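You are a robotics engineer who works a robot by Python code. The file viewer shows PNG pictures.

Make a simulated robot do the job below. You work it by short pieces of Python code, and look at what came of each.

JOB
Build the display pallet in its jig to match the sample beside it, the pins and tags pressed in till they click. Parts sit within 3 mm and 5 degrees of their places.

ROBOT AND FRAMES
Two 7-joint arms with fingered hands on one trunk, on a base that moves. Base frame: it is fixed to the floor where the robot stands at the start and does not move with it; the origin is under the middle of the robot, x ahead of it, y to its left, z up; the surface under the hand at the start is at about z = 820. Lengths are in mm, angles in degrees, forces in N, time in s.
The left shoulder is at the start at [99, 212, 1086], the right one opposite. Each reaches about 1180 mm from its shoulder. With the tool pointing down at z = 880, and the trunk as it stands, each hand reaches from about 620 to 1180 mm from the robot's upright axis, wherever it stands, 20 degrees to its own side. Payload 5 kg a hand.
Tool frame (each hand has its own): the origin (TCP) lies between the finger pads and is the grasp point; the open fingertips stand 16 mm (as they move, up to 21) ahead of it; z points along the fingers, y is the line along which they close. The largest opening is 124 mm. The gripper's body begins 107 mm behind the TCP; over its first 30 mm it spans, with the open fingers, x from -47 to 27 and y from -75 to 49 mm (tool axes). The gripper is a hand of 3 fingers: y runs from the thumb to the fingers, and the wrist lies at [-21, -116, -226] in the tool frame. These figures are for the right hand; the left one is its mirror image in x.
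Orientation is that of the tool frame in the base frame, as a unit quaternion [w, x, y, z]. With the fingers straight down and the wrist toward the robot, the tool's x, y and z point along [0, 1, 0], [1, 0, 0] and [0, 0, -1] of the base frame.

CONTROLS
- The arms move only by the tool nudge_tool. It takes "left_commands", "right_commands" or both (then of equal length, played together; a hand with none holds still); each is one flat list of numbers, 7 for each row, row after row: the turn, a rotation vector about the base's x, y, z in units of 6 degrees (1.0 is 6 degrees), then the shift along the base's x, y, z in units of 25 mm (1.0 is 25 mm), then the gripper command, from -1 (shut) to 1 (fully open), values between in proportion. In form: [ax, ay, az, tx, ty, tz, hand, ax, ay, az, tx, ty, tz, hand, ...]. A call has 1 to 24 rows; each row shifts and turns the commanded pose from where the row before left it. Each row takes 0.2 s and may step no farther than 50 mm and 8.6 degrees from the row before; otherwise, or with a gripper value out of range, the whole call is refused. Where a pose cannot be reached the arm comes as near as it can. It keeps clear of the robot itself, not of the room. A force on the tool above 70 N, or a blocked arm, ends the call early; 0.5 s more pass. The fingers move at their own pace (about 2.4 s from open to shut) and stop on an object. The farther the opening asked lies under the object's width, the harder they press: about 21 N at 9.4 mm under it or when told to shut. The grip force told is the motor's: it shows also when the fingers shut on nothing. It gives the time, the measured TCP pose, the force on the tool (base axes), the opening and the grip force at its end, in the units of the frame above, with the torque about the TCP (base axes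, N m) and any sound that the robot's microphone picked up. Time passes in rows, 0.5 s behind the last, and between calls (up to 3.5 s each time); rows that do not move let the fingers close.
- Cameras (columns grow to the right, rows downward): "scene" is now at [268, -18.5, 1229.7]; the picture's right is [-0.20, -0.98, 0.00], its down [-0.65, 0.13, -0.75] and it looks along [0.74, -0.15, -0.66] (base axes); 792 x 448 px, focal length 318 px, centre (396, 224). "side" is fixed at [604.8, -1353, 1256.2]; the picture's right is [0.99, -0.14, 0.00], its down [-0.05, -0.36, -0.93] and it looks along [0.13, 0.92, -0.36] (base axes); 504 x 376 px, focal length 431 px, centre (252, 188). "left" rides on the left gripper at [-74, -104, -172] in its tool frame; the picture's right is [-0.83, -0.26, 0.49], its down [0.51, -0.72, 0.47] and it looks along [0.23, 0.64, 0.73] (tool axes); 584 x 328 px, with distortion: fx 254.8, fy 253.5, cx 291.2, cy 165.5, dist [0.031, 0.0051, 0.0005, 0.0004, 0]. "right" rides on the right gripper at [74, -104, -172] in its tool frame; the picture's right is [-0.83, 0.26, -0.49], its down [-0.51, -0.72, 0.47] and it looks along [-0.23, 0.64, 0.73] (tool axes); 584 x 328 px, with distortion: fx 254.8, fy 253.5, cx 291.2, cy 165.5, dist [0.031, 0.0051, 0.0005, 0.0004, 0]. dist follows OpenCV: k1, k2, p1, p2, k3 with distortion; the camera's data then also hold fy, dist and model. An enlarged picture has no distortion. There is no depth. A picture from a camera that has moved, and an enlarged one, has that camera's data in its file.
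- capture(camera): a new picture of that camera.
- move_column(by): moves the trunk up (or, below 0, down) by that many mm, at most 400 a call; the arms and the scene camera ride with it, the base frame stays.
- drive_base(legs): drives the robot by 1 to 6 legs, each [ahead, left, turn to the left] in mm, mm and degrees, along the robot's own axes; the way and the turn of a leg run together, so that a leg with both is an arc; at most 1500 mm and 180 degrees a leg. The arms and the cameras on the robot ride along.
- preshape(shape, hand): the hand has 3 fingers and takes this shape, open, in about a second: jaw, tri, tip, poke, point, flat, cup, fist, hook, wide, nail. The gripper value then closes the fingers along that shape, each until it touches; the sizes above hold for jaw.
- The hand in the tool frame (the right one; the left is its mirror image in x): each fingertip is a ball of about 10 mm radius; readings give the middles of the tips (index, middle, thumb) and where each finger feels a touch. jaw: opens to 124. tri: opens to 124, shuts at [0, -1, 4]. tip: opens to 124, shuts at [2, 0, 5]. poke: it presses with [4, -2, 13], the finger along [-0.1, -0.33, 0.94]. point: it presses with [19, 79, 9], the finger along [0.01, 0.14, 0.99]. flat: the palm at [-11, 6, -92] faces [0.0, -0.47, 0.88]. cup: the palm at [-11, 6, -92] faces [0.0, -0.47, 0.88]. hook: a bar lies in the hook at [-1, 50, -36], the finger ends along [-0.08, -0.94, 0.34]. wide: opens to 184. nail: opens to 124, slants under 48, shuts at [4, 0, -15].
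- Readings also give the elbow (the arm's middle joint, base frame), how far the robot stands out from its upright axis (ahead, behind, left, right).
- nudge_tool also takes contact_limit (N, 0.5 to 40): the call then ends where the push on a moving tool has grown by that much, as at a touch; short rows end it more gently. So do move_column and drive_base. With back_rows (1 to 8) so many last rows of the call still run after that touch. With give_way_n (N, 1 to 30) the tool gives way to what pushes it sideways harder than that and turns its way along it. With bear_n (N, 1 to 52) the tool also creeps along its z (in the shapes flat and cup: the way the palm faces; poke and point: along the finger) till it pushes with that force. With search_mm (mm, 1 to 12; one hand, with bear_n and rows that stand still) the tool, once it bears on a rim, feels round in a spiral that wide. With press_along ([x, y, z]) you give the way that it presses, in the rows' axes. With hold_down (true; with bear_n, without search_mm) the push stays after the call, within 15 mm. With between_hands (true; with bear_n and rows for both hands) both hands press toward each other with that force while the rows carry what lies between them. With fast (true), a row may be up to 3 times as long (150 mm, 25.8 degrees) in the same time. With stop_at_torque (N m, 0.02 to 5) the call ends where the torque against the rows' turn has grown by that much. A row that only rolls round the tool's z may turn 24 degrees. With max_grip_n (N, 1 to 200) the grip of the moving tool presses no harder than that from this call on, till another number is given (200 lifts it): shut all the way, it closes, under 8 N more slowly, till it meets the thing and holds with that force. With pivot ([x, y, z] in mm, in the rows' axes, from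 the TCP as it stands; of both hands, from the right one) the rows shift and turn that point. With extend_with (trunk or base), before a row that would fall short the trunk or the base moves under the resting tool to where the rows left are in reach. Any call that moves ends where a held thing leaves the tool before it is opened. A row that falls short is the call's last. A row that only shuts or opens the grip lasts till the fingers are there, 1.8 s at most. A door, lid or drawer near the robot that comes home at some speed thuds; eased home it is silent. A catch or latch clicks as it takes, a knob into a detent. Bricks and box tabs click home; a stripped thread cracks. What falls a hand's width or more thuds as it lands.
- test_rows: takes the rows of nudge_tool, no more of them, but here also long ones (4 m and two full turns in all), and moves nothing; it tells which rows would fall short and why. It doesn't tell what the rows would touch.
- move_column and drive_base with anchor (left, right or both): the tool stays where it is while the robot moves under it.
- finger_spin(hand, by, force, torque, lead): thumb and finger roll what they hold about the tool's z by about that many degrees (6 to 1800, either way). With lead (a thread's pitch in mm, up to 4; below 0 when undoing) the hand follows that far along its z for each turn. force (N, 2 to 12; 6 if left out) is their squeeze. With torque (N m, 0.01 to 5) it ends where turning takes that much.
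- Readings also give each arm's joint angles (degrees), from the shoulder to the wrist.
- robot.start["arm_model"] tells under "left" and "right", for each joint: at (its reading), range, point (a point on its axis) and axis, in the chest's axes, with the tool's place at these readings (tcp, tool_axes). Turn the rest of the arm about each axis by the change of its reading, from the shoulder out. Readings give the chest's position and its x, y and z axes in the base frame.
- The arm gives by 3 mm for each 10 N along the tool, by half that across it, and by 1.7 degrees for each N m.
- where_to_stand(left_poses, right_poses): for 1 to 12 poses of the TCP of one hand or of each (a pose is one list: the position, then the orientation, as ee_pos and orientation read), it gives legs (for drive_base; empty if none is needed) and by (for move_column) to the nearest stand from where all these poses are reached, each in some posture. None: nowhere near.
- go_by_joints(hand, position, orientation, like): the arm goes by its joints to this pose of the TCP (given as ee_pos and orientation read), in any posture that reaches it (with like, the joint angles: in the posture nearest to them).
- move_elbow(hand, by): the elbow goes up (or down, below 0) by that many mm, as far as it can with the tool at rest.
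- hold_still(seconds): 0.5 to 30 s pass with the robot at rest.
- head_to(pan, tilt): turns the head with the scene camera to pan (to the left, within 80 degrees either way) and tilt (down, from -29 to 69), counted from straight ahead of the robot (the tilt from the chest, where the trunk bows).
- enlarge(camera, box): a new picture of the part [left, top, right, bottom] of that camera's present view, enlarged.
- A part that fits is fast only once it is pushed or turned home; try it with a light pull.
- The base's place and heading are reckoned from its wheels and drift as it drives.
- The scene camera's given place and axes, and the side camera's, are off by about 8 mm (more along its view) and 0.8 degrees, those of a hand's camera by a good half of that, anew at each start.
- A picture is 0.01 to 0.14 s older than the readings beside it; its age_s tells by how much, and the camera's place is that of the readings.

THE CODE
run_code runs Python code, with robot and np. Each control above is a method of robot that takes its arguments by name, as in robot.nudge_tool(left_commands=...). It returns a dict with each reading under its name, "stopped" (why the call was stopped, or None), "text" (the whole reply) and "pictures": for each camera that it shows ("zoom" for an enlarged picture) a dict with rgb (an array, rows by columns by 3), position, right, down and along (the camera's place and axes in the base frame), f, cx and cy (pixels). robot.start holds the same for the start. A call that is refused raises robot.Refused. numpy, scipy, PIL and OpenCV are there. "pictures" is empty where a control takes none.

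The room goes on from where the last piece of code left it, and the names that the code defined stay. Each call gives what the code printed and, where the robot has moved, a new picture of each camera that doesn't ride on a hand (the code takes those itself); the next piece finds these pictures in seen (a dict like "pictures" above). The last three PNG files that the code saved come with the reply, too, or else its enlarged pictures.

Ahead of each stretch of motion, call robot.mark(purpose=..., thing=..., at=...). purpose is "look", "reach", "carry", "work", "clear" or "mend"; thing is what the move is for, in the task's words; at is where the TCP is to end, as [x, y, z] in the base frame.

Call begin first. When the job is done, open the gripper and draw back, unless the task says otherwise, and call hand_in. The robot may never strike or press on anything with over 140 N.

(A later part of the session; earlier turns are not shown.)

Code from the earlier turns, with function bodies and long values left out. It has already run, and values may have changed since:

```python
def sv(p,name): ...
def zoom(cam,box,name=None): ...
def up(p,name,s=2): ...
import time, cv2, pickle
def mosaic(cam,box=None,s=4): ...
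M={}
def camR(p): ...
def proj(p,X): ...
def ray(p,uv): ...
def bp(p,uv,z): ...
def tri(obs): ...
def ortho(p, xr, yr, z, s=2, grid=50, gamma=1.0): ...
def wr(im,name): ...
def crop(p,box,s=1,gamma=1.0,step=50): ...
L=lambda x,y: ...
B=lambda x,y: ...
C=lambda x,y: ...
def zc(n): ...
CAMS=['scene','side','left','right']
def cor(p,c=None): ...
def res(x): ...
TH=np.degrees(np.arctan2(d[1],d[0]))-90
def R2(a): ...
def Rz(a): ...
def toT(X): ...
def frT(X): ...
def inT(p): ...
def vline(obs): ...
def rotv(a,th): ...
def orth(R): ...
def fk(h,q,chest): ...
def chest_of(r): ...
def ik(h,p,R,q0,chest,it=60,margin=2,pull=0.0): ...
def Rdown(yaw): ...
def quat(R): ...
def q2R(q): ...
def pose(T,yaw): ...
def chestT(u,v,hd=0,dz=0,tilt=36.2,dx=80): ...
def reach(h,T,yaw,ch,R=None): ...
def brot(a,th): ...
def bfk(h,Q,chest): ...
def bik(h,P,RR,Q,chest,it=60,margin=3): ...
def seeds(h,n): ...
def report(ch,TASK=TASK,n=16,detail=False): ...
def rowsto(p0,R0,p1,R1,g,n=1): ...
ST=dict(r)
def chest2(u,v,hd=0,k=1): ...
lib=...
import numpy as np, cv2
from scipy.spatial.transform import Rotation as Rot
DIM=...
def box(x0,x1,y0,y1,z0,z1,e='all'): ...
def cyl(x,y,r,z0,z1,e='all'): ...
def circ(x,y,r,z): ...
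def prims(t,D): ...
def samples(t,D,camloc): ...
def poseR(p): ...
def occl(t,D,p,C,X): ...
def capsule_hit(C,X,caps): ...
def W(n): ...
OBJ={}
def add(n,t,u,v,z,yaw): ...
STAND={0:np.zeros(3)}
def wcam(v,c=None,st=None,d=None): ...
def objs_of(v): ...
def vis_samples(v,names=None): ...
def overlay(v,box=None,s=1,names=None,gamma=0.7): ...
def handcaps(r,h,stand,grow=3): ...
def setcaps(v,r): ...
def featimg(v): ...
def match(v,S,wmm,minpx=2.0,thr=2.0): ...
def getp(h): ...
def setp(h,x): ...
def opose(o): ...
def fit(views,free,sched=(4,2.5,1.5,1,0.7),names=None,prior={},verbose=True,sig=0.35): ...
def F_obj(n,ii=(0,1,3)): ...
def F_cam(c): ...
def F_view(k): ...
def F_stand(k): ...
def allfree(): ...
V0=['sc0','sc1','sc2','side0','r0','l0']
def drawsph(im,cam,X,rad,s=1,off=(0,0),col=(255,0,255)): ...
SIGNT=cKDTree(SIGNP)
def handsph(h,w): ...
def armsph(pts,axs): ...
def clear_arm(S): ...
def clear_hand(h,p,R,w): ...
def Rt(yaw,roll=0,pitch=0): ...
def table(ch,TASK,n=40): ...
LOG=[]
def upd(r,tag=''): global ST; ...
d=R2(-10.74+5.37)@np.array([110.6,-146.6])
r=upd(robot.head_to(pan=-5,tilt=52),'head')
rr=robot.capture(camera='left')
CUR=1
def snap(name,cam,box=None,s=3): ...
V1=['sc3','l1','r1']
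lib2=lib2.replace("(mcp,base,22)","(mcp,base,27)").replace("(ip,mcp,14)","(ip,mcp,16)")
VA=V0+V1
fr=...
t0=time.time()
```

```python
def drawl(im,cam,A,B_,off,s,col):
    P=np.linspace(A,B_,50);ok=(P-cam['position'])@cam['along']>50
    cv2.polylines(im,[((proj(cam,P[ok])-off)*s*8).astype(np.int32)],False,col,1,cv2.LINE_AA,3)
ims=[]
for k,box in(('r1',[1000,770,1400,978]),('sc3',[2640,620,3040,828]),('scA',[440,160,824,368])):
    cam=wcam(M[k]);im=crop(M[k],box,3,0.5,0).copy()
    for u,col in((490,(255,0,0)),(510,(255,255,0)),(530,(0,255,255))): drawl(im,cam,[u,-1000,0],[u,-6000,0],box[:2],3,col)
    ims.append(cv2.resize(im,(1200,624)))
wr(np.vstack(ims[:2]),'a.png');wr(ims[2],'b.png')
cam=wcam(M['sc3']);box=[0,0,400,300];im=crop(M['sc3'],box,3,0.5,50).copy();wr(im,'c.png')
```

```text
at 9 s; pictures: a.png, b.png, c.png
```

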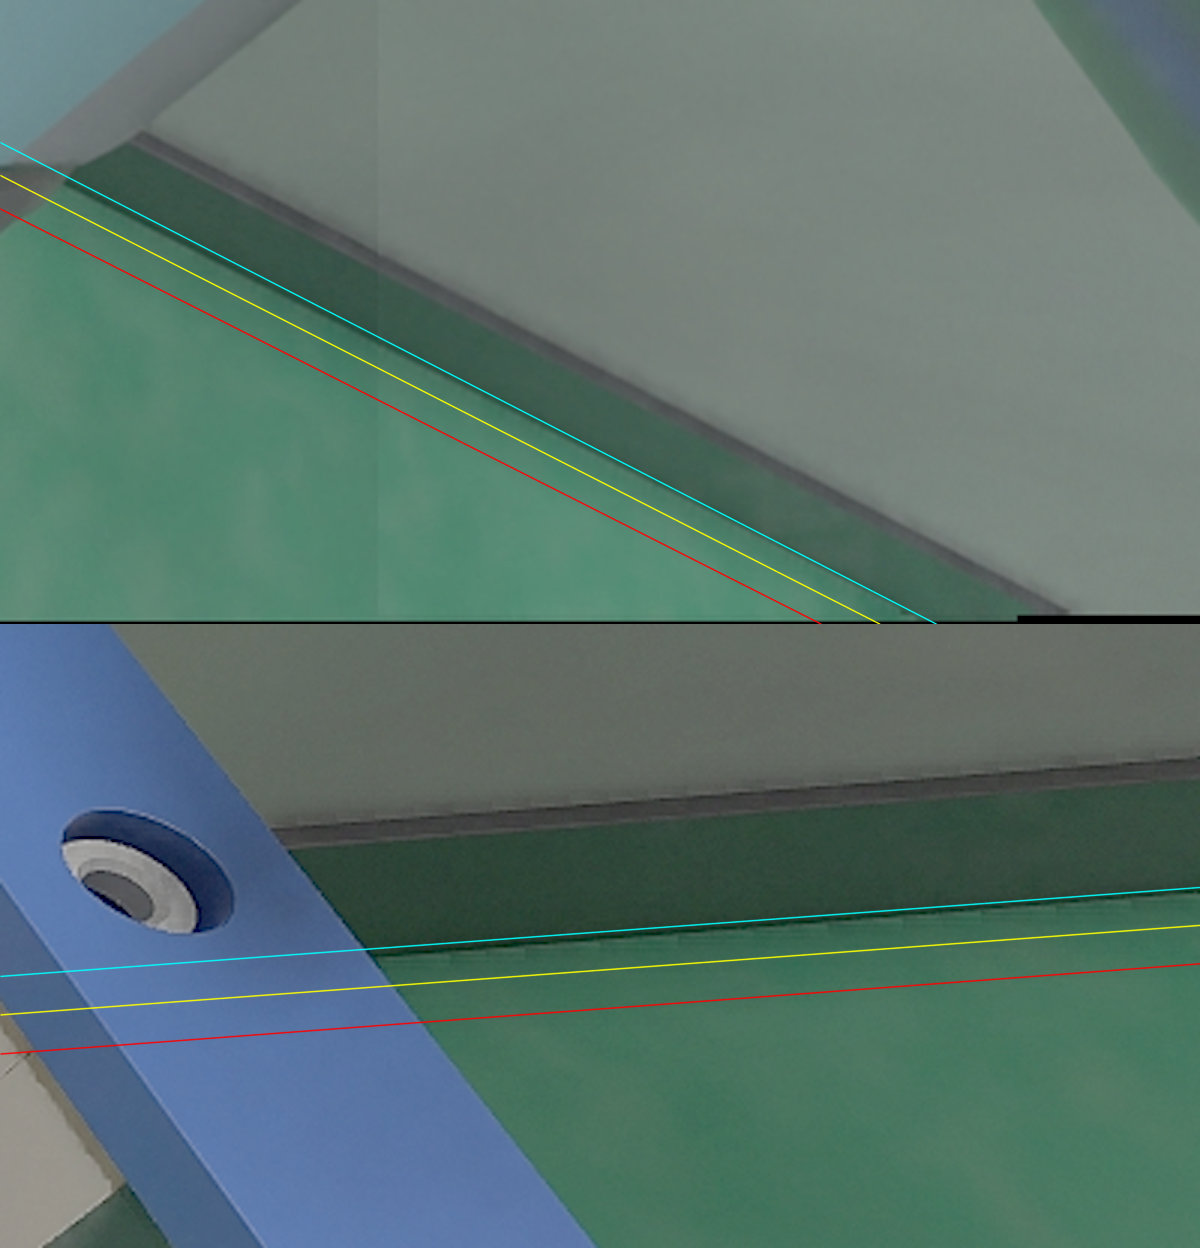

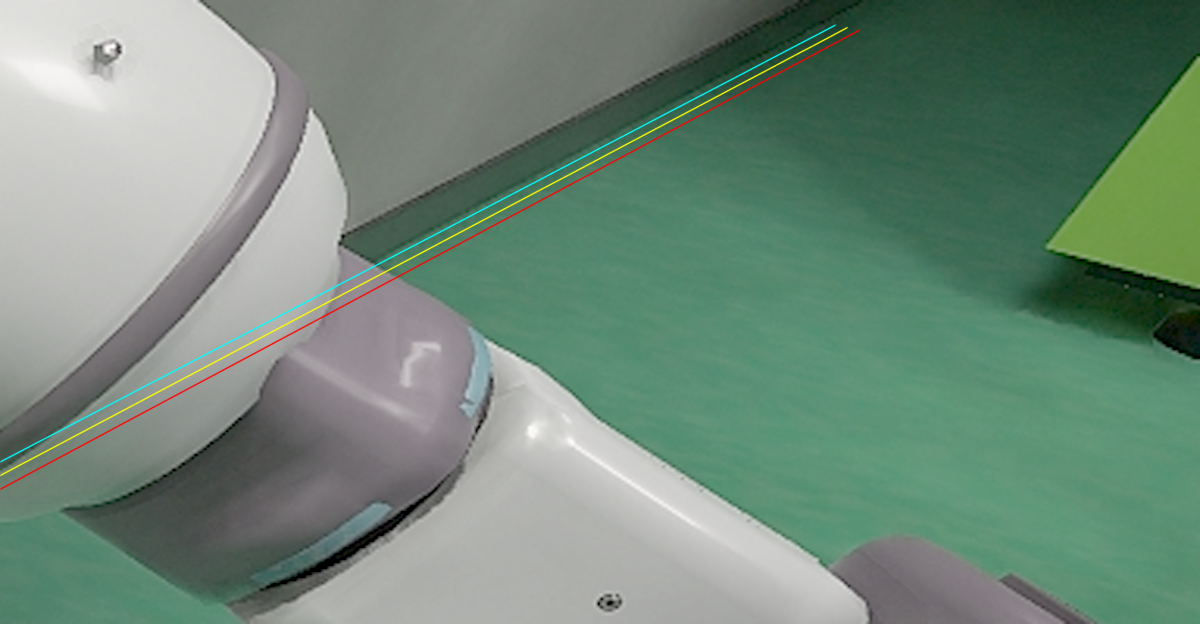

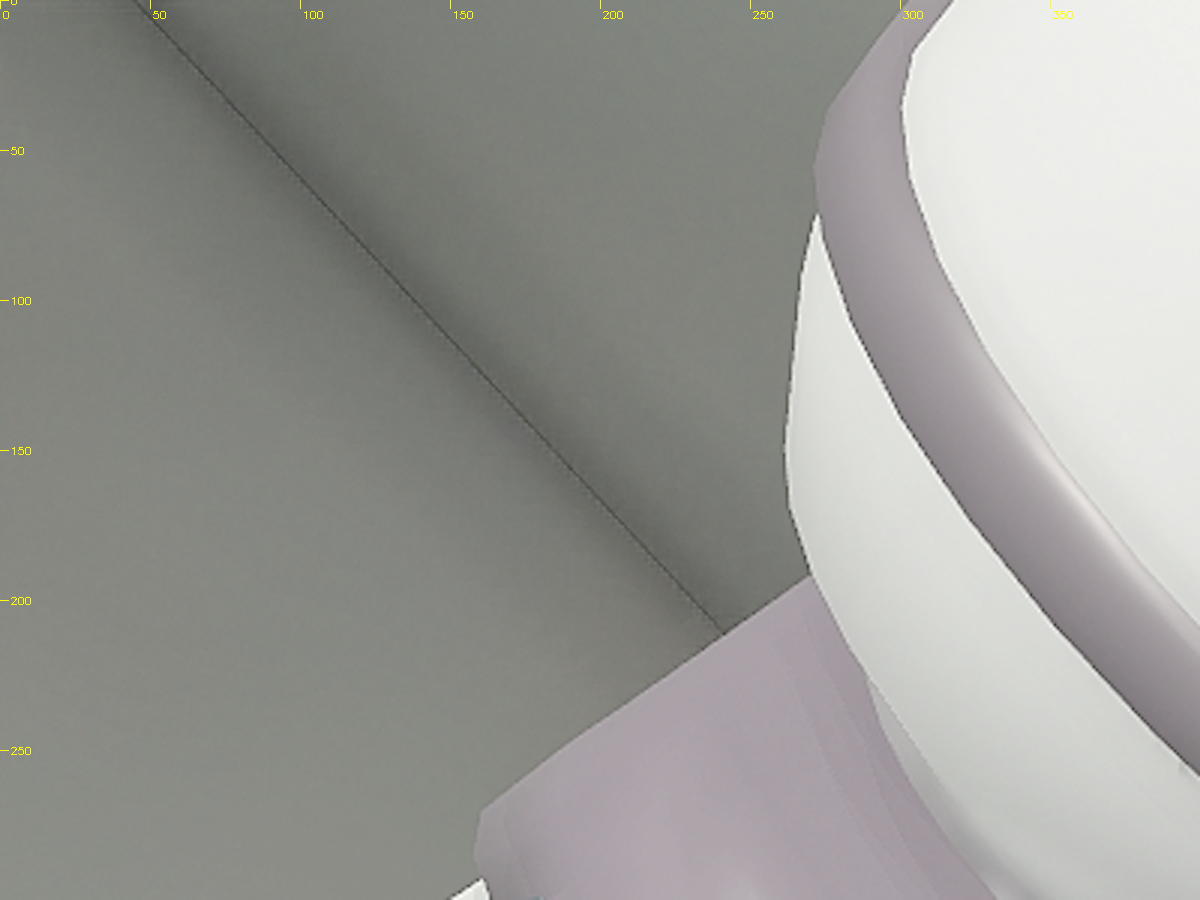

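```python
print('corner',vline([(wcam(M['side0']),(1363,20)),(wcam(M['sc3']),(140,100))]))
lib3=r'''
from scipy.interpolate import PchipInterpolator, CubicSpline
WALL=520
def w_of(X): st=STAND[CUR];return toT(X)@Rz(st[2]).T+[st[0],st[1],0]
def b_of(X): st=STAND[CUR];return frT((np.array(X,float)-[st[0],st[1],0])@Rz(st[2]))
def Rwb(): return Rz(STAND[CUR][2]-TH)   # base axes -> world axes
def chestW(r=None): c=chest_of(r or ST);return (w_of(c[0]),Rwb()@c[1])
MNT={'right':(np.array([74,-104.2,-172.]),orth(np.array([[-0.8302,0.2605,-0.4928],np.cross([-0.2322,0.6417,0.731],[-0.8302,0.2605,-0.4928]),[-0.2322,0.6417,0.731]])))}
MNT['left']=(MNT['right'][0]*[-1,1,1],orth(np.array([[-0.8302,-0.2605,0.4928],np.cross([0.2322,0.6417,0.731],[-0.8302,-0.2605,0.4928]),[0.2322,0.6417,0.731]])))
def tcp_from_pic(h,p):
    R=camR(p).T@MNT[h][1];return w_of(p['position']-R@MNT[h][0]),Rwb()@R
def meas(h): return tcp_from_pic(h,robot.capture(camera=h)['pictures'][h])
def rdpose(h,r=None): r=r or ST;return w_of(r[h+'_ee_pos']),Rwb()@q2R(r[h+'_orientation'])
def eul(R):
    y=np.degrees(np.arctan2(R[1,1],R[0,1]));E=Rdown(y).T@R;a=Rot.from_matrix(E).as_rotvec(degrees=True);return np.round([y,a[1],a[0]],2)
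def gcmd(w): return float(np.clip(w/62-1,-1,1))
def sdf(o,X):
    x=(X-o['p'][:3])@poseR(o['p']);d=np.full(len(X),1e9)
    for k,a,b,e in prims(o['t'],DIM):
        if k=='b': q=np.abs(x-(a+b)/2)-(b-a)/2
        else:
            if k=='o':
                if o['t']!='tray' or b[0]<14: continue
                rr=np.linalg.norm(x[:,:2]-a[:2],axis=1);q=np.c_[np.abs(rr-14.1)-1.5,np.abs(x[:,2]-3)-3]
            else: q=np.c_[np.linalg.norm(x[:,:2]-a[:2],axis=1)-b[0],np.abs(x[:,2]-a[2]-b[2]/2)-b[2]/2]
        d=np.minimum(d,np.linalg.norm(np.maximum(q,0),axis=1)+np.minimum(q.max(1),0))
    if o['t']=='tray':
        q=np.abs(x-[0,0,-6])-[170,220,6];d=np.minimum(d,np.linalg.norm(np.maximum(q,0),axis=1)+np.minimum(q.max(1),0))
    return d
def clearances(S,skip=(),below=30):
    X=S[:,:3];r=S[:,3];out={}
    for n,o in OBJ.items():
        if n in skip or n=='sign' or o.get('held'):continue
        near=np.linalg.norm(X-o['p'][:3],axis=1)-r<330
        if near.any(): out[n]=(sdf(o,X[near])-r[near]).min()
    out['sign']=(SIGNT.query(X)[0]-r).min();out['wall']=(WALL-X[:,0]-r).min()
    q=np.abs(X-[155,40,800])-[347,690,DIM['zt']-800];out['table']=(np.linalg.norm(np.maximum(q,0),axis=1)+np.minimum(q.max(1),0)-r).min()
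    return {k:round(float(v),1) for k,v in sorted(out.items(),key=lambda kv:kv[1]) if v<below}
def path(p0,R0,w0,wps,vmax=42,amax=7.5,ease=(2,3),n=None):
    """wps: list of (pos,R or None,width or None). smooth path, rows of 0.2 s"""
    P=[np.array(p0,float)];RV=[np.zeros(3)];Wd=[w0];Rs=[R0]
    for p,R,w in wps:
        P.append(np.array(p,float));Rs.append(R);Wd.append(w)
    P=np.array(P);s=np.r_[0,np.cumsum(np.maximum(np.linalg.norm(np.diff(P,axis=0),axis=1),1e-3)**0.75)]
    ii=[i for i,R in enumerate(Rs) if R is not None]
    ang=[np.zeros(3)]
    for i in ii[1:]:
        a=Rot.from_matrix(Rs[i]@R0.T).as_rotvec();alt=a-2*np.pi*a/max(np.linalg.norm(a),1e-9)
        ang.append(a if np.linalg.norm(a-ang[-1])<=np.linalg.norm(alt-ang[-1]) else alt)
    ss=np.linspace(0,s[-1],600);PP=PchipInterpolator(s,P)(ss)
    AA=PchipInterpolator(s[ii],np.array(ang))(np.minimum(ss,s[ii[-1]])) if len(ii)>1 else np.zeros((600,3))
    cost=np.hypot(np.linalg.norm(np.diff(PP,axis=0),axis=1)/vmax,0)
    cost=np.maximum(cost,np.degrees(np.linalg.norm(np.diff(AA,axis=0),axis=1))/amax)+1e-6;c=np.r_[0,np.cumsum(cost)]
    N=n or int(np.ceil(c[-1]+(ease[0]+ease[1])/2))
    t=np.arange(N)+.5;sp=np.minimum(1,np.minimum(t/max(ease[0],.01),(N-t)/max(ease[1],.01)));cc=np.cumsum(sp)/sp.sum()*c[-1]
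    si=np.interp(cc,c,ss);out=[]
    for x in si:
        p=np.array([np.interp(x,ss,PP[:,k]) for k in range(3)]);a=np.array([np.interp(x,ss,AA[:,k]) for k in range(3)])
        j=max(1,np.searchsorted(s,x-1e-9));j=min(j,len(s)-1);w=[v for v in Wd[:j+1] if v is not None][-1]
        out.append((p,Rot.from_rotvec(a).as_matrix()@R0,w))
    return out
def torows(h,tr):
    p,R,_=CMD[h];rows=[];B_=Rwb().T
    for p1,R1,w in tr:
        rows+=[*(B_@Rot.from_matrix(R1@R.T).as_rotvec(degrees=True)/6),*(B_@(p1-p)/25),gcmd(w)];p,R=p1,R1
    return [float(x) for x in rows]
def simarm(h,tr,q=None):
    q=np.array(ST[h+'_joint angles'],float) if q is None else q;ch=chestW();out=[]
    for p,R,w in tr:
        q,e,pts=ik(h,p,R,q,ch,it=25,margin=1);out.append((q,e))
    return out
HELD={'left':None,'right':None}
def objpts(t):
    P=samples(t,DIM,np.array([300,0,300.]))[0];return np.c_[P,np.zeros(len(P))]
def check(h,tr,skip=(),arm=True,below=25,q=None):
    p0,R0,w0=CMD[h];S=[];Sh=[];w=ST[h+'_gripper_width'];wl=w
    for p,R,wc in tr:
        for k in(0.33,0.67,1):
            if HELD[h] is None: w=w+np.clip(wc-w,-3.4,3.4)
            pp=p0+k*(p-p0);RR=Rot.from_rotvec(k*Rot.from_matrix(R@R0.T).as_rotvec()).as_matrix()@R0
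            s=handsph(h,w);S.append(np.c_[s[:,:3]@RR.T+pp,s[:,3]])
            if HELD[h]:
                H_=HELD[h];s=objpts(OBJ[H_['n']]['t']);Sh.append(np.c_[(s[:,:3]@H_['R'].T+H_['p'])@RR.T+pp,s[:,3]])
        p0,R0=p,R
    S=np.concatenate(S);print(h,len(tr),'rows; hand',clearances(S,skip,below),'end width %d'%w)
    if Sh: print('  held',clearances(np.concatenate(Sh),skip,below))
    if arm:
        sm=simarm(h,tr,q);A=[]
        for q_,e in sm:
            _,_,pts,axs=fk(h,q_,chestW());A.append(armsph(pts,axs))
        A=np.concatenate(A);print('  arm',clearances(A,(),60),'err %.1f'%max(e for _,e in sm),'q',sm[-1][0].round(0),'elbow',pts[3].round(0))
        o='left' if h=='right' else 'right';_,_,pts,axs=fk(o,ST[o+'_joint angles'],chestW());s=handsph(o,ST[o+'_gripper_width']);po,Ro,_=CMD[o]
        O=np.r_[armsph(pts,axs),np.c_[s[:,:3]@Ro.T+po,s[:,3]]];A=np.r_[A,S[::7]]
        print('  other arm %d'%(np.linalg.norm(A[:,None,:3]-O[None,:,:3],axis=2)-A[:,3:]-O[None,:,3]).min())
    if len(tr)<=24:
        t=robot.test_rows(**{h+'_commands':torows(h,tr)});print('  test:',t['text'].split('\n')[0][:300])
def show(h):
    p,R=meas(h);pr,_=rdpose(h);c=CMD[h]
    print(h,'t=%.1f'%ST['time'],'at',p.round(2),eul(R),'cam-cmd',(p-c[0]).round(2),Rot.from_matrix(R@c[1].T).as_rotvec(degrees=True).round(2),'rd-cmd',(pr-c[0]).round(1))
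    print('   F',(Rwb()@ST[h+'_wrist_force']).round(1),'T',(Rwb()@ST[h+'_torque']).round(2),'w',ST[h+'_gripper_width'],'gf',ST[h+'_gripper_force'],'tips',ST[h+'_fingertips'],'q',ST[h+'_joint angles'],'elbow',w_of(ST[h+'_elbow']).round(0),'chest z',ST['chest position'][2])
KNOWN=set(robot.start)|{'text'}
def run(left=None,right=None,quiet=False,**kw):
    trs={h:list(t) for h,t in(('left',left),('right',right)) if t}
    N=max(len(t) for t in trs.values())
    for h in trs: trs[h]+=[trs[h][-1]]*(N-len(trs[h]))
    nc=int(np.ceil(N/24));sz=int(np.ceil(N/nc))
    for i in range(0,N,sz):
        r=robot.nudge_tool(**{h+'_commands':torows(h,t[i:i+sz]) for h,t in trs.items()},**kw)
        for h,t in trs.items(): CMD[h]=t[i:i+sz][-1]
        upd(r,dict(trs={h:t[i:i+sz] for h,t in trs.items()},kw=kw))
        ex={k:r[k] for k in r if k not in KNOWN}
        if ex: print('  +',ex)
        if r['stopped']:
            print('STOPPED',r['stopped']);break
    if not quiet:
        for h in trs: show(h)
    return r
def sync(h,w=None):
    p,R=meas(h);CMD[h]=(p,R,CMD[h][2] if w is None else w)
def mark(purpose,thing,at): robot.mark(purpose=purpose,thing=thing,at=[round(float(v),1) for v in b_of(at)])
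def P_(h,wps,**k): return path(*CMD[h],wps,**k)
'''
open('lib3.py','w').write(lib3);exec(lib3)
CMD={h:(*meas(h),124) for h in('left','right')}
for h in CMD: show(h)
t2=OBJ['tag2']['p'][:3].copy()
g2=t2+[0,4,14+4.5]
tr=P_('right',[(g2+[-60,-90,170],None,44),(g2+[0,0,70],Rt(0),44)])
check('right',tr)
check('right',tr+[(g2,Rt(0),44)],arm=False)
```

```text
corner [518.83470355 809.9713963 ]
left t=8.7 at [ 213.78   32.25 1069.49] [-0.08 -0.04  0.08] cam-cmd [0. 0. 0.] [0. 0. 0.] rd-cmd [-1.5  0.2  1.1]
   F [-0.5 -0.6 -0.9] T [ 0.03 -0.01 -0.01] w 123.7 gf 0.1 tips [[-9.0, 71.4, 4.5], [15.2, 71.5, 4.9], [-0.4, -70.9, 2.0]] q [88.5, 34.2, -57.9, 112.8, 42.2, -97.4, 60.6] elbow [ -74.  428. 1128.] chest z 1291.6
right t=8.7 at [  56.27 -567.69 1080.93] [ 0.05  0.01 -0.03] cam-cmd [0. 0. 0.] [0. 0. 0.] rd-cmd [ 0.1 -0.2 -0.7]
   F [0.2 0.4 0.2] T [ 0.01 -0.02  0.  ] w 123.8 gf 0.0 tips [[9.2, 69.9, 4.1], [-16.1, 71.7, 4.9], [-0.2, -72.2, 1.3]] q [13.1, 69.7, 28.0, 119.0, 67.6, -79.1, 18.6] elbow [-451. -696. 1129.] chest z 1291.6
Traceback (most recent call last):
  File "code27", line 131, in <module>
    check('right',tr)
    ~~~~~^^^^^^^^^^^^
TypeError: 'list' object is not callable
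at 9 s; pictures: none, as the robot has not moved
```

```python
import re
_D=dict(DIM)
lib=re.sub(r'\bbox\(','_box(',lib);exec(lib);DIM.update(_D)
check('right',tr)
check('right',tr+[(g2,Rt(0),44)],arm=False)
```

```text
right 17 rows; hand {} end width 44
  arm {'spN2': 37.2, 'sP2': 47.7, 'sN2': 56.1} err 0.1 q [ 74.  24. -47.  87.  26. -81.  41.] elbow [ -96. -410. 1018.]
  other arm 52
  test: every row is in reach
right 18 rows; hand {'table': 3.5, 'B5': 5.5, 'tag2': 10.5, 'blue2': 10.6, 'rail2': 24.6} end width 44
  test: every row is in reach
at 9 s; pictures: scene, side
```

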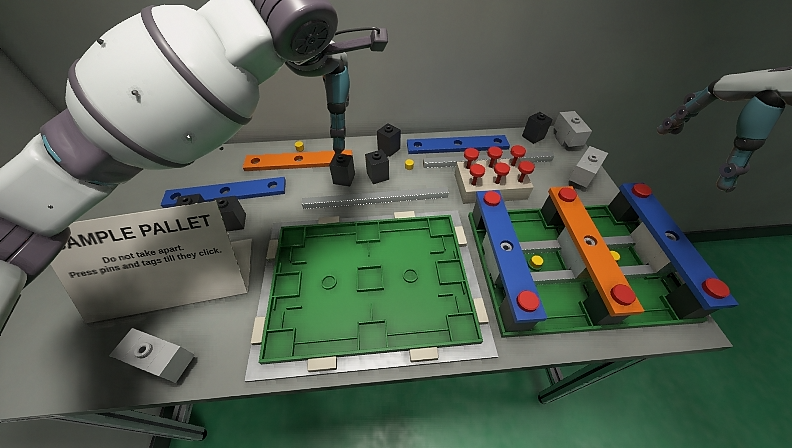

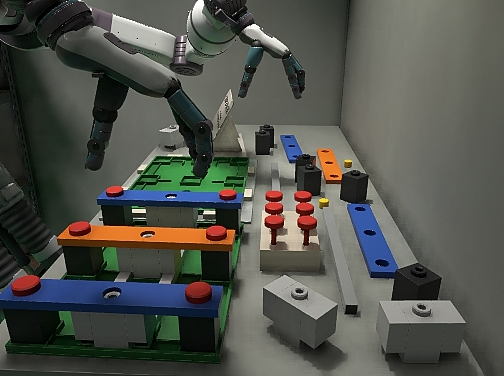

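```python
for h in('left','right'):
    q=np.array(robot.start[h+'_joint angles']);p=np.array(robot.start[h+'_ee_pos'])
    for k in np.linspace(0,1,30):
        ch=(np.array([82.8-41*k,0,1096.9+195*k]),Rot.from_euler('y',36.16-13.1*k,degrees=True).as_matrix())
        q,e,pts=ik(h,p,Rdown(0),q,ch,it=25,margin=0)
    print(h,q.round(1),pts[3].round(0),'actual',LOG[0][1][h+'_joint angles'],LOG[0][1][h+'_elbow'])
def family(h,p,R,n=60):
    ch=chestW();Q,e,pts=bik(h,np.tile(p,(n,1)).astype(float),np.tile(R,(n,1,1)),seeds(h,n),ch,it=50)
    ok=np.where((e<0.5)&(Q[:,5]<0))[0];ok=ok[np.argsort(pts[ok,3,2])]
    for j in ok[np.unique(np.linspace(0,len(ok)-1,8).astype(int))]: print('  ',Q[j].round(0),pts[j,3].round(0))
for h,p,R in(('right',g2,Rt(0)),('right',[0,-81,853],Rt(0)),('right',[0,-81,853],Rt(45)),('left',[458,192,841],Rt(55)),('left',[0,85,853],Rt(0))):
    print(h,p);family(h,np.array(p),R)
```

```text
left [ 88.7  34.4 -58.2 112.8  42.4 -97.2  60.7] [ 443.  457. 1132.] actual [88.5, 34.2, -58.0, 112.8, 42.2, -97.4, 60.6] [443.0, 452.3, 1126.1]
right [ 12.9  69.9  27.9 119.   67.6 -78.9  18.7] [  65. -667. 1132.] actual [13.0, 69.7, 27.9, 119.0, 67.6, -79.1, 18.6] [64.9, -664.7, 1129.5]
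right [ 350.39964933 -118.17274493  841.44550432]
   [ 55.  -5.  -6.  84.  -6. -80.   7.] [-173. -194.  901.]
   [ 56.  -0. -12.  84.  -1. -80.  12.] [-167. -229.  902.]
   [ 58.   5. -18.  84.   4. -80.  18.] [-159. -268.  909.]
   [ 56. -20.  11.  84. -19. -77.  -9.] [-181.  -86.  923.]
   [ 56. -20.  12.  84. -19. -76.  -9.] [-181.  -84.  924.]
   [ 62.  14. -32.  84.  13. -78.  29.] [-139. -340.  939.]
   [ 67.  20. -42.  84.  20. -76.  37.] [-123. -383.  971.]
   [ 88.  32. -79.  84.  38. -64.  60.] [ -67. -461. 1112.]
right [0, -81, 853]
   [ 21.  -0. -21. 135. -14. -97.  15.] [-442. -224.  804.]
   [ 18. -10. -17. 135. -18. -95.   5.] [-467. -150.  813.]
   [  29.   15.  -32.  135.   -5. -100.   34.] [-381. -349.  823.]
   [ 15. -18. -13. 135. -22. -91.  -4.] [-483.  -83.  831.]
   [ 15. -20. -12. 135. -22. -91.  -6.] [-485.  -72.  835.]
   [ 15. -20. -12. 135. -22. -91.  -6.] [-485.  -70.  836.]
   [  37.   26.  -41.  135.    2. -101.   47.] [-327. -426.  861.]
   [ 84.  44. -92. 135.  22. -91.  91.] [-135. -544. 1100.]
right [0, -81, 853]
   [  24.   -1.   -8.  131.   20. -101.  -27.] [-414. -223.  806.]
   [ 25.   5. -12. 131.  24. -98. -21.] [-404. -276.  808.]
   [  23.  -11.   -3.  131.   14. -104.  -38.] [-422. -143.  815.]
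   [ 28.  15. -18. 131.  29. -93. -11.] [-384. -353.  823.]
   [  23.  -20.    2.  131.    8. -106.  -47.] [-422.  -78.  834.]
   [  23.  -20.    2.  131.    8. -106.  -47.] [-422.  -78.  834.]
   [ 41.  38. -38. 131.  37. -78.  12.] [-307. -515.  920.]
   [ 72.  52. -75. 131.  39. -61.  35.] [-210. -597. 1079.]
left [458, 192, 841]
   [ 74.  -4.  -3.  51. -32. -82.  59.] [ -64.  147. 1012.]
   [ 75.   1. -14.  51. -21. -85.  64.] [ -60.  183. 1016.]
   [ 75. -13.  17.  51. -50. -76.  52.] [ -66.   88. 1023.]
   [ 77.   7. -29.  51.  -7. -87.  71.] [ -52.  225. 1031.]
   [ 78. -18.  31.  51. -62. -71.  48.] [ -64.   50. 1043.]
   [ 84.  14. -52.  51.  13. -86.  81.] [ -37.  275. 1072.]
   [ 90.  18. -69.  51.  27. -84.  88.] [ -25.  297. 1112.]
   [ 99.  19. -91.  51.  45. -78.  96.] [  -9.  307. 1170.]
left [0, 85, 853]
   [ 19.  -1. -12. 137.  -8. -96.   7.] [-458.  168.  804.]
   [ 23.  15. -21. 137.  -1. -98.  25.] [-420.  297.  819.]
   [ 16. -19.  -3. 137. -16. -92. -12.] [-474.   23.  832.]
   [ 33.  32. -34. 137.   8. -96.  45.] [-358.  418.  878.]
   [ 39.  39. -42. 137.  12. -95.  55.] [-322.  465.  920.]
   [ 62.  50. -68. 137.  19. -89.  75.] [-239.  530. 1034.]
   [ 79.  53. -87. 137.  22. -85.  86.] [-192.  542. 1108.]
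   [ 117.   44. -129.  137.   25.  -74.  112.] [ -94.  496. 1288.]
at 9 s; pictures: none, as the robot has not moved
```

```python
def jpath(h,q1,n=15):
    q0=np.array(ST[h+'_joint angles']);ch=chestW();A=[];S=[];T=[]
    for k in np.linspace(0,1,n):
        p,R,pts,axs=fk(h,q0+k*(q1-q0),ch);A.append(armsph(pts,axs));s=handsph(h,ST[h+'_gripper_width']);S.append(np.c_[s[:,:3]@R.T+p,s[:,3]]);T.append(p)
    print('jpath hand',clearances(np.concatenate(S),(),60),'arm',clearances(np.concatenate(A),(),60),np.round(T[::3]).tolist())
def posture(h,p,R,qs,zel):
    ch=chestW();q,e,pts=ik(h,np.array(p,float),R,qs,ch,it=100)
    for i in range(200):
        pp,RR,pts,axs=fk(h,q,ch);J=np.r_[np.cross(axs,pp-pts).T,200*axs.T];n=np.linalg.svd(J)[2][-1]
        g=(np.cross(axs[:3],pts[3]-pts[:3])[:,2])@n[:3];d=zel-pts[3,2]
        if abs(d)<2: break
        q,e,pts=ik(h,np.array(p,float),R,q+np.degrees(n*np.clip(d/g,-0.05,0.05)),ch)
    return q,e,pts
t1=OBJ['tag1']['p'][:3].copy();R1=Rt(50)
g1=t1+[0,0,19]-R1@[3.3,1.5,0]
pa=np.array([405,170,1020.])
q,e,pts=posture('left',pa,R1,[99,19,-91,51,45,-78,96],1260);print(q.round(0),e,pts[3].round(0));jpath('left',q)
sv_=CMD['left'];CMD['left']=(pa,R1,124)
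tr=P_('left',[(g1+[0,0,60],R1,40)],vmax=25)+[(g1,R1,40)]
tr2=path(g1,R1,0,[(g1+[-10,0,70],None,0),([330,170,960],None,0),([60,100,935],None,0),([0,85,890],Rt(0),0)])
o=[]
for t_ in(tr,tr2):
    sm=simarm('left',t_,q);q=sm[-1][0];print(q.round(0),fk('left',q,chestW())[2][3].round(0),max(e for _,e in sm))
s=handsph('left',40);print(clearances(np.c_[s[:,:3]@R1.T+g1,s[:,3]]))
CMD['left']=sv_
```

```text
[110.  29. -89.  74.  51. -92.  95.] 0.0003403841339921868 [ -22.  383. 1260.]
jpath hand {'wall': 45.2} arm {} [[213.0, 32.0, 1072.0], [253.0, 40.0, 1048.0], [294.0, 59.0, 1028.0], [336.0, 90.0, 1016.0], [378.0, 134.0, 1014.0]]
[ 99.  21. -93.  53.  46. -75.  93.] [ -10.  317. 1174.] 0.036620995491437505
[  98.   52. -102.  139.   28.  -83.   95.] [-151.  541. 1194.] 0.07927603024994175
{'wall': 3.8, 'table': 4.0, 'orange': 5.4, 'tag1': 8.9}
at 9 s; pictures: none, as the robot has not moved
```

```python
def goj(h,p,R,q):
    r=robot.go_by_joints(hand=h,position=[float(v) for v in b_of(p)],orientation=quat(Rwb().T@R),like=[float(v) for v in q])
    upd(r,'goj');CMD[h]=(np.array(p,float),R,CMD[h][2]);print(r['stopped']);show(h);return r
q,e,pts=posture('left',pa,R1,[99,19,-91,51,45,-78,96],1260)
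mark('reach','tag',g1)
goj('left',pa,R1,q)
snap('l2','left',None,3)
tr=P_('left',[(g1+[-12,0,75],R1,42)],n=8)
check('left',tr)
```

```text
None
left t=11.3 at [ 406.08  170.03 1018.43] [4.998e+01 1.200e-01 1.000e-02] cam-cmd [ 1.08  0.03 -1.57] [ 0.07  0.1  -0.02] rd-cmd [1.2 0.  1. ]
   F [-0.4 -0.8  0.2] T [0.   0.03 0.01] w 123.7 gf 0.1 tips [[-9.0, 71.4, 4.5], [15.9, 72.2, 5.0], [-0.4, -70.9, 2.0]] q [107.3, 28.7, -85.2, 74.0, 47.8, -93.6, 93.5] elbow [ -22.  381. 1248.] chest z 1291.6
left 8 rows; hand {'wall': 15.1} end width 42
  arm {} err 0.0 q [102.  25. -87.  61.  45. -83.  92.] elbow [ -15.  349. 1198.]
  other arm 601
  test: every row is in reach
at 11 s; pictures: scene, side, 189_zoom.png, 190_zoom.png, 191_zoom.png
```

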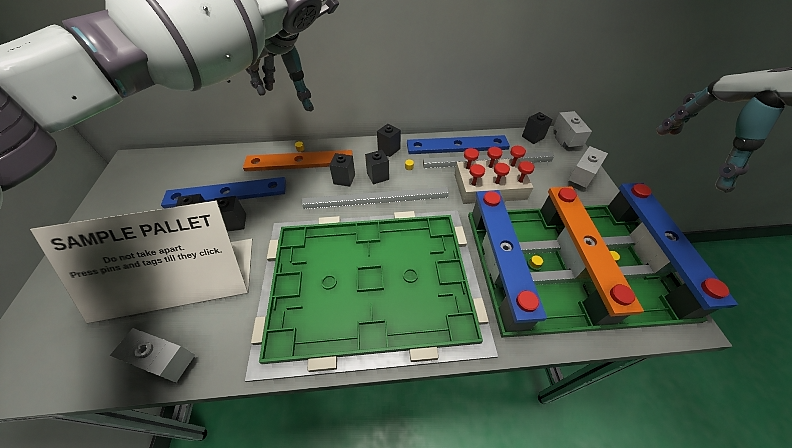

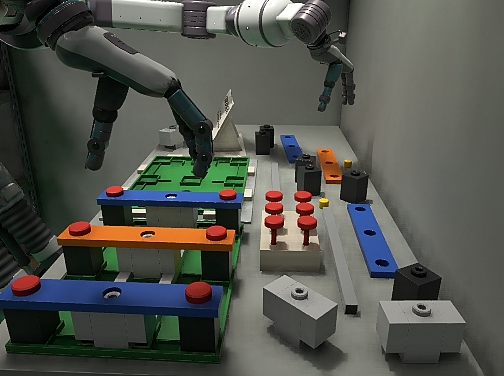

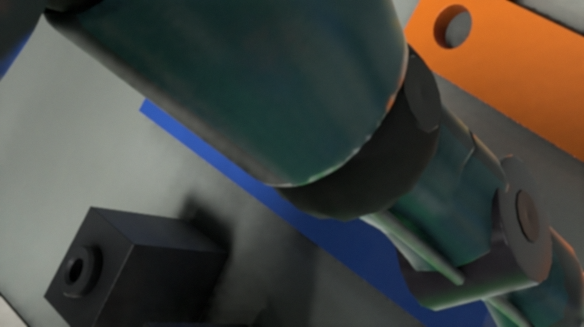

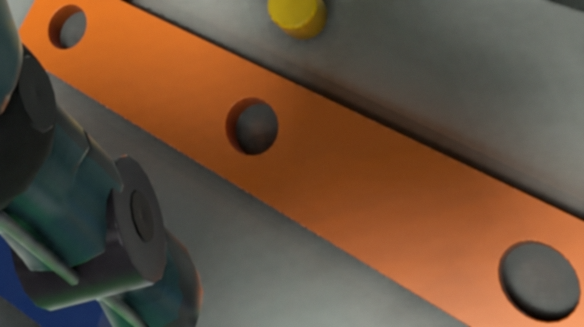

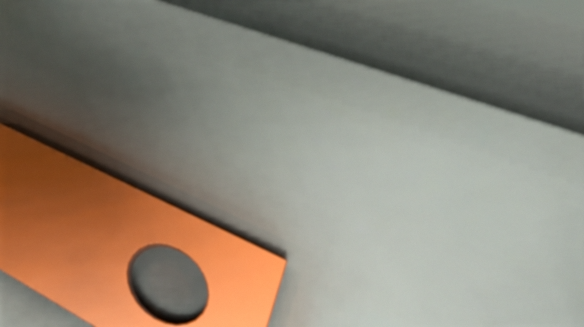

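```python
run(left=tr)
snap('l3','left',None,3);snap('sd3','side',[290,60,410,190],6);snap('sc4','scene',[0,20,420,400],4)
for k in('l2','l3'):
    fit([k],F_view(k),(3,2,1.2,0.8),prior={('view',k,i):(0,[.5,.5,.5,3,3,3][i]) for i in range(6)})
def drawhand(im,v,h,s,off,r=None,full=False):
    r=r or v['rd'];cam=wcam(v);p,R=v.get('tcp',{}).get(h) or meas(h)
    for t in r[h+'_fingertips']: drawsph(im,cam,p+R@np.array(t),10,s,off,(0,255,0))
    if full:
        for x in handsph(h,r[h+'_gripper_width']):
            if (p+R@x[:3]-cam['position'])@cam['along']>100: drawsph(im,cam,p+R@x[:3],x[3],s,off,(255,255,0))
im=overlay(M['l3'],None,0.85);drawhand(im,M['l3'],'left',0.85,(0,0));wr(im,'a.png')
im=crop(M['sd3'],[0,0,720,780],1.4,0.6,0).copy();im2=im.copy();drawhand(im,M['sd3'],'left',1.4,(0,0),full=True);wr(np.hstack([im[:,100:800],im2[:,100:800]]),'b.png')
im=overlay(M['sc4'],[900,0,1500,600],2);drawhand(im,M['sc4'],'left',2,(900,0));wr(im,'c.png')
```

```text
+ {"left joints allow a turn about the tool's z of": [120.0, -50.0]}
left t=13.4 at [447.65 188.39 915.25] [4.993e+01 8.000e-02 3.000e-02] cam-cmd [ 0.24 -0.19 -1.7 ] [ 0.03  0.08 -0.07] rd-cmd [-0.8 -1.3  0.6]
   F [ 0.4 -0.   0.2] T [ 0.02 -0.03 -0.02] w 41.3 gf 0.1 tips [[-7.8, 29.1, 4.9], [15.7, 29.5, 4.9], [0.0, -31.6, 4.6]] q [101.4, 24.3, -86.4, 61.2, 44.1, -83.3, 91.2] elbow [ -16.  346. 1195.] chest z 1291.1
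view l2 0.26(0.25) -0.05(0.27) -0.01(0.21) -1.01(1.91) 0.16(1.82) 0.88(0.80)
view l3 0.29(0.28) 0.13(0.16) 0.06(0.20) -1.40(0.98) 0.37(1.34) -0.32(0.87)
at 13 s; pictures: scene, side, a.png, b.png, c.png
```

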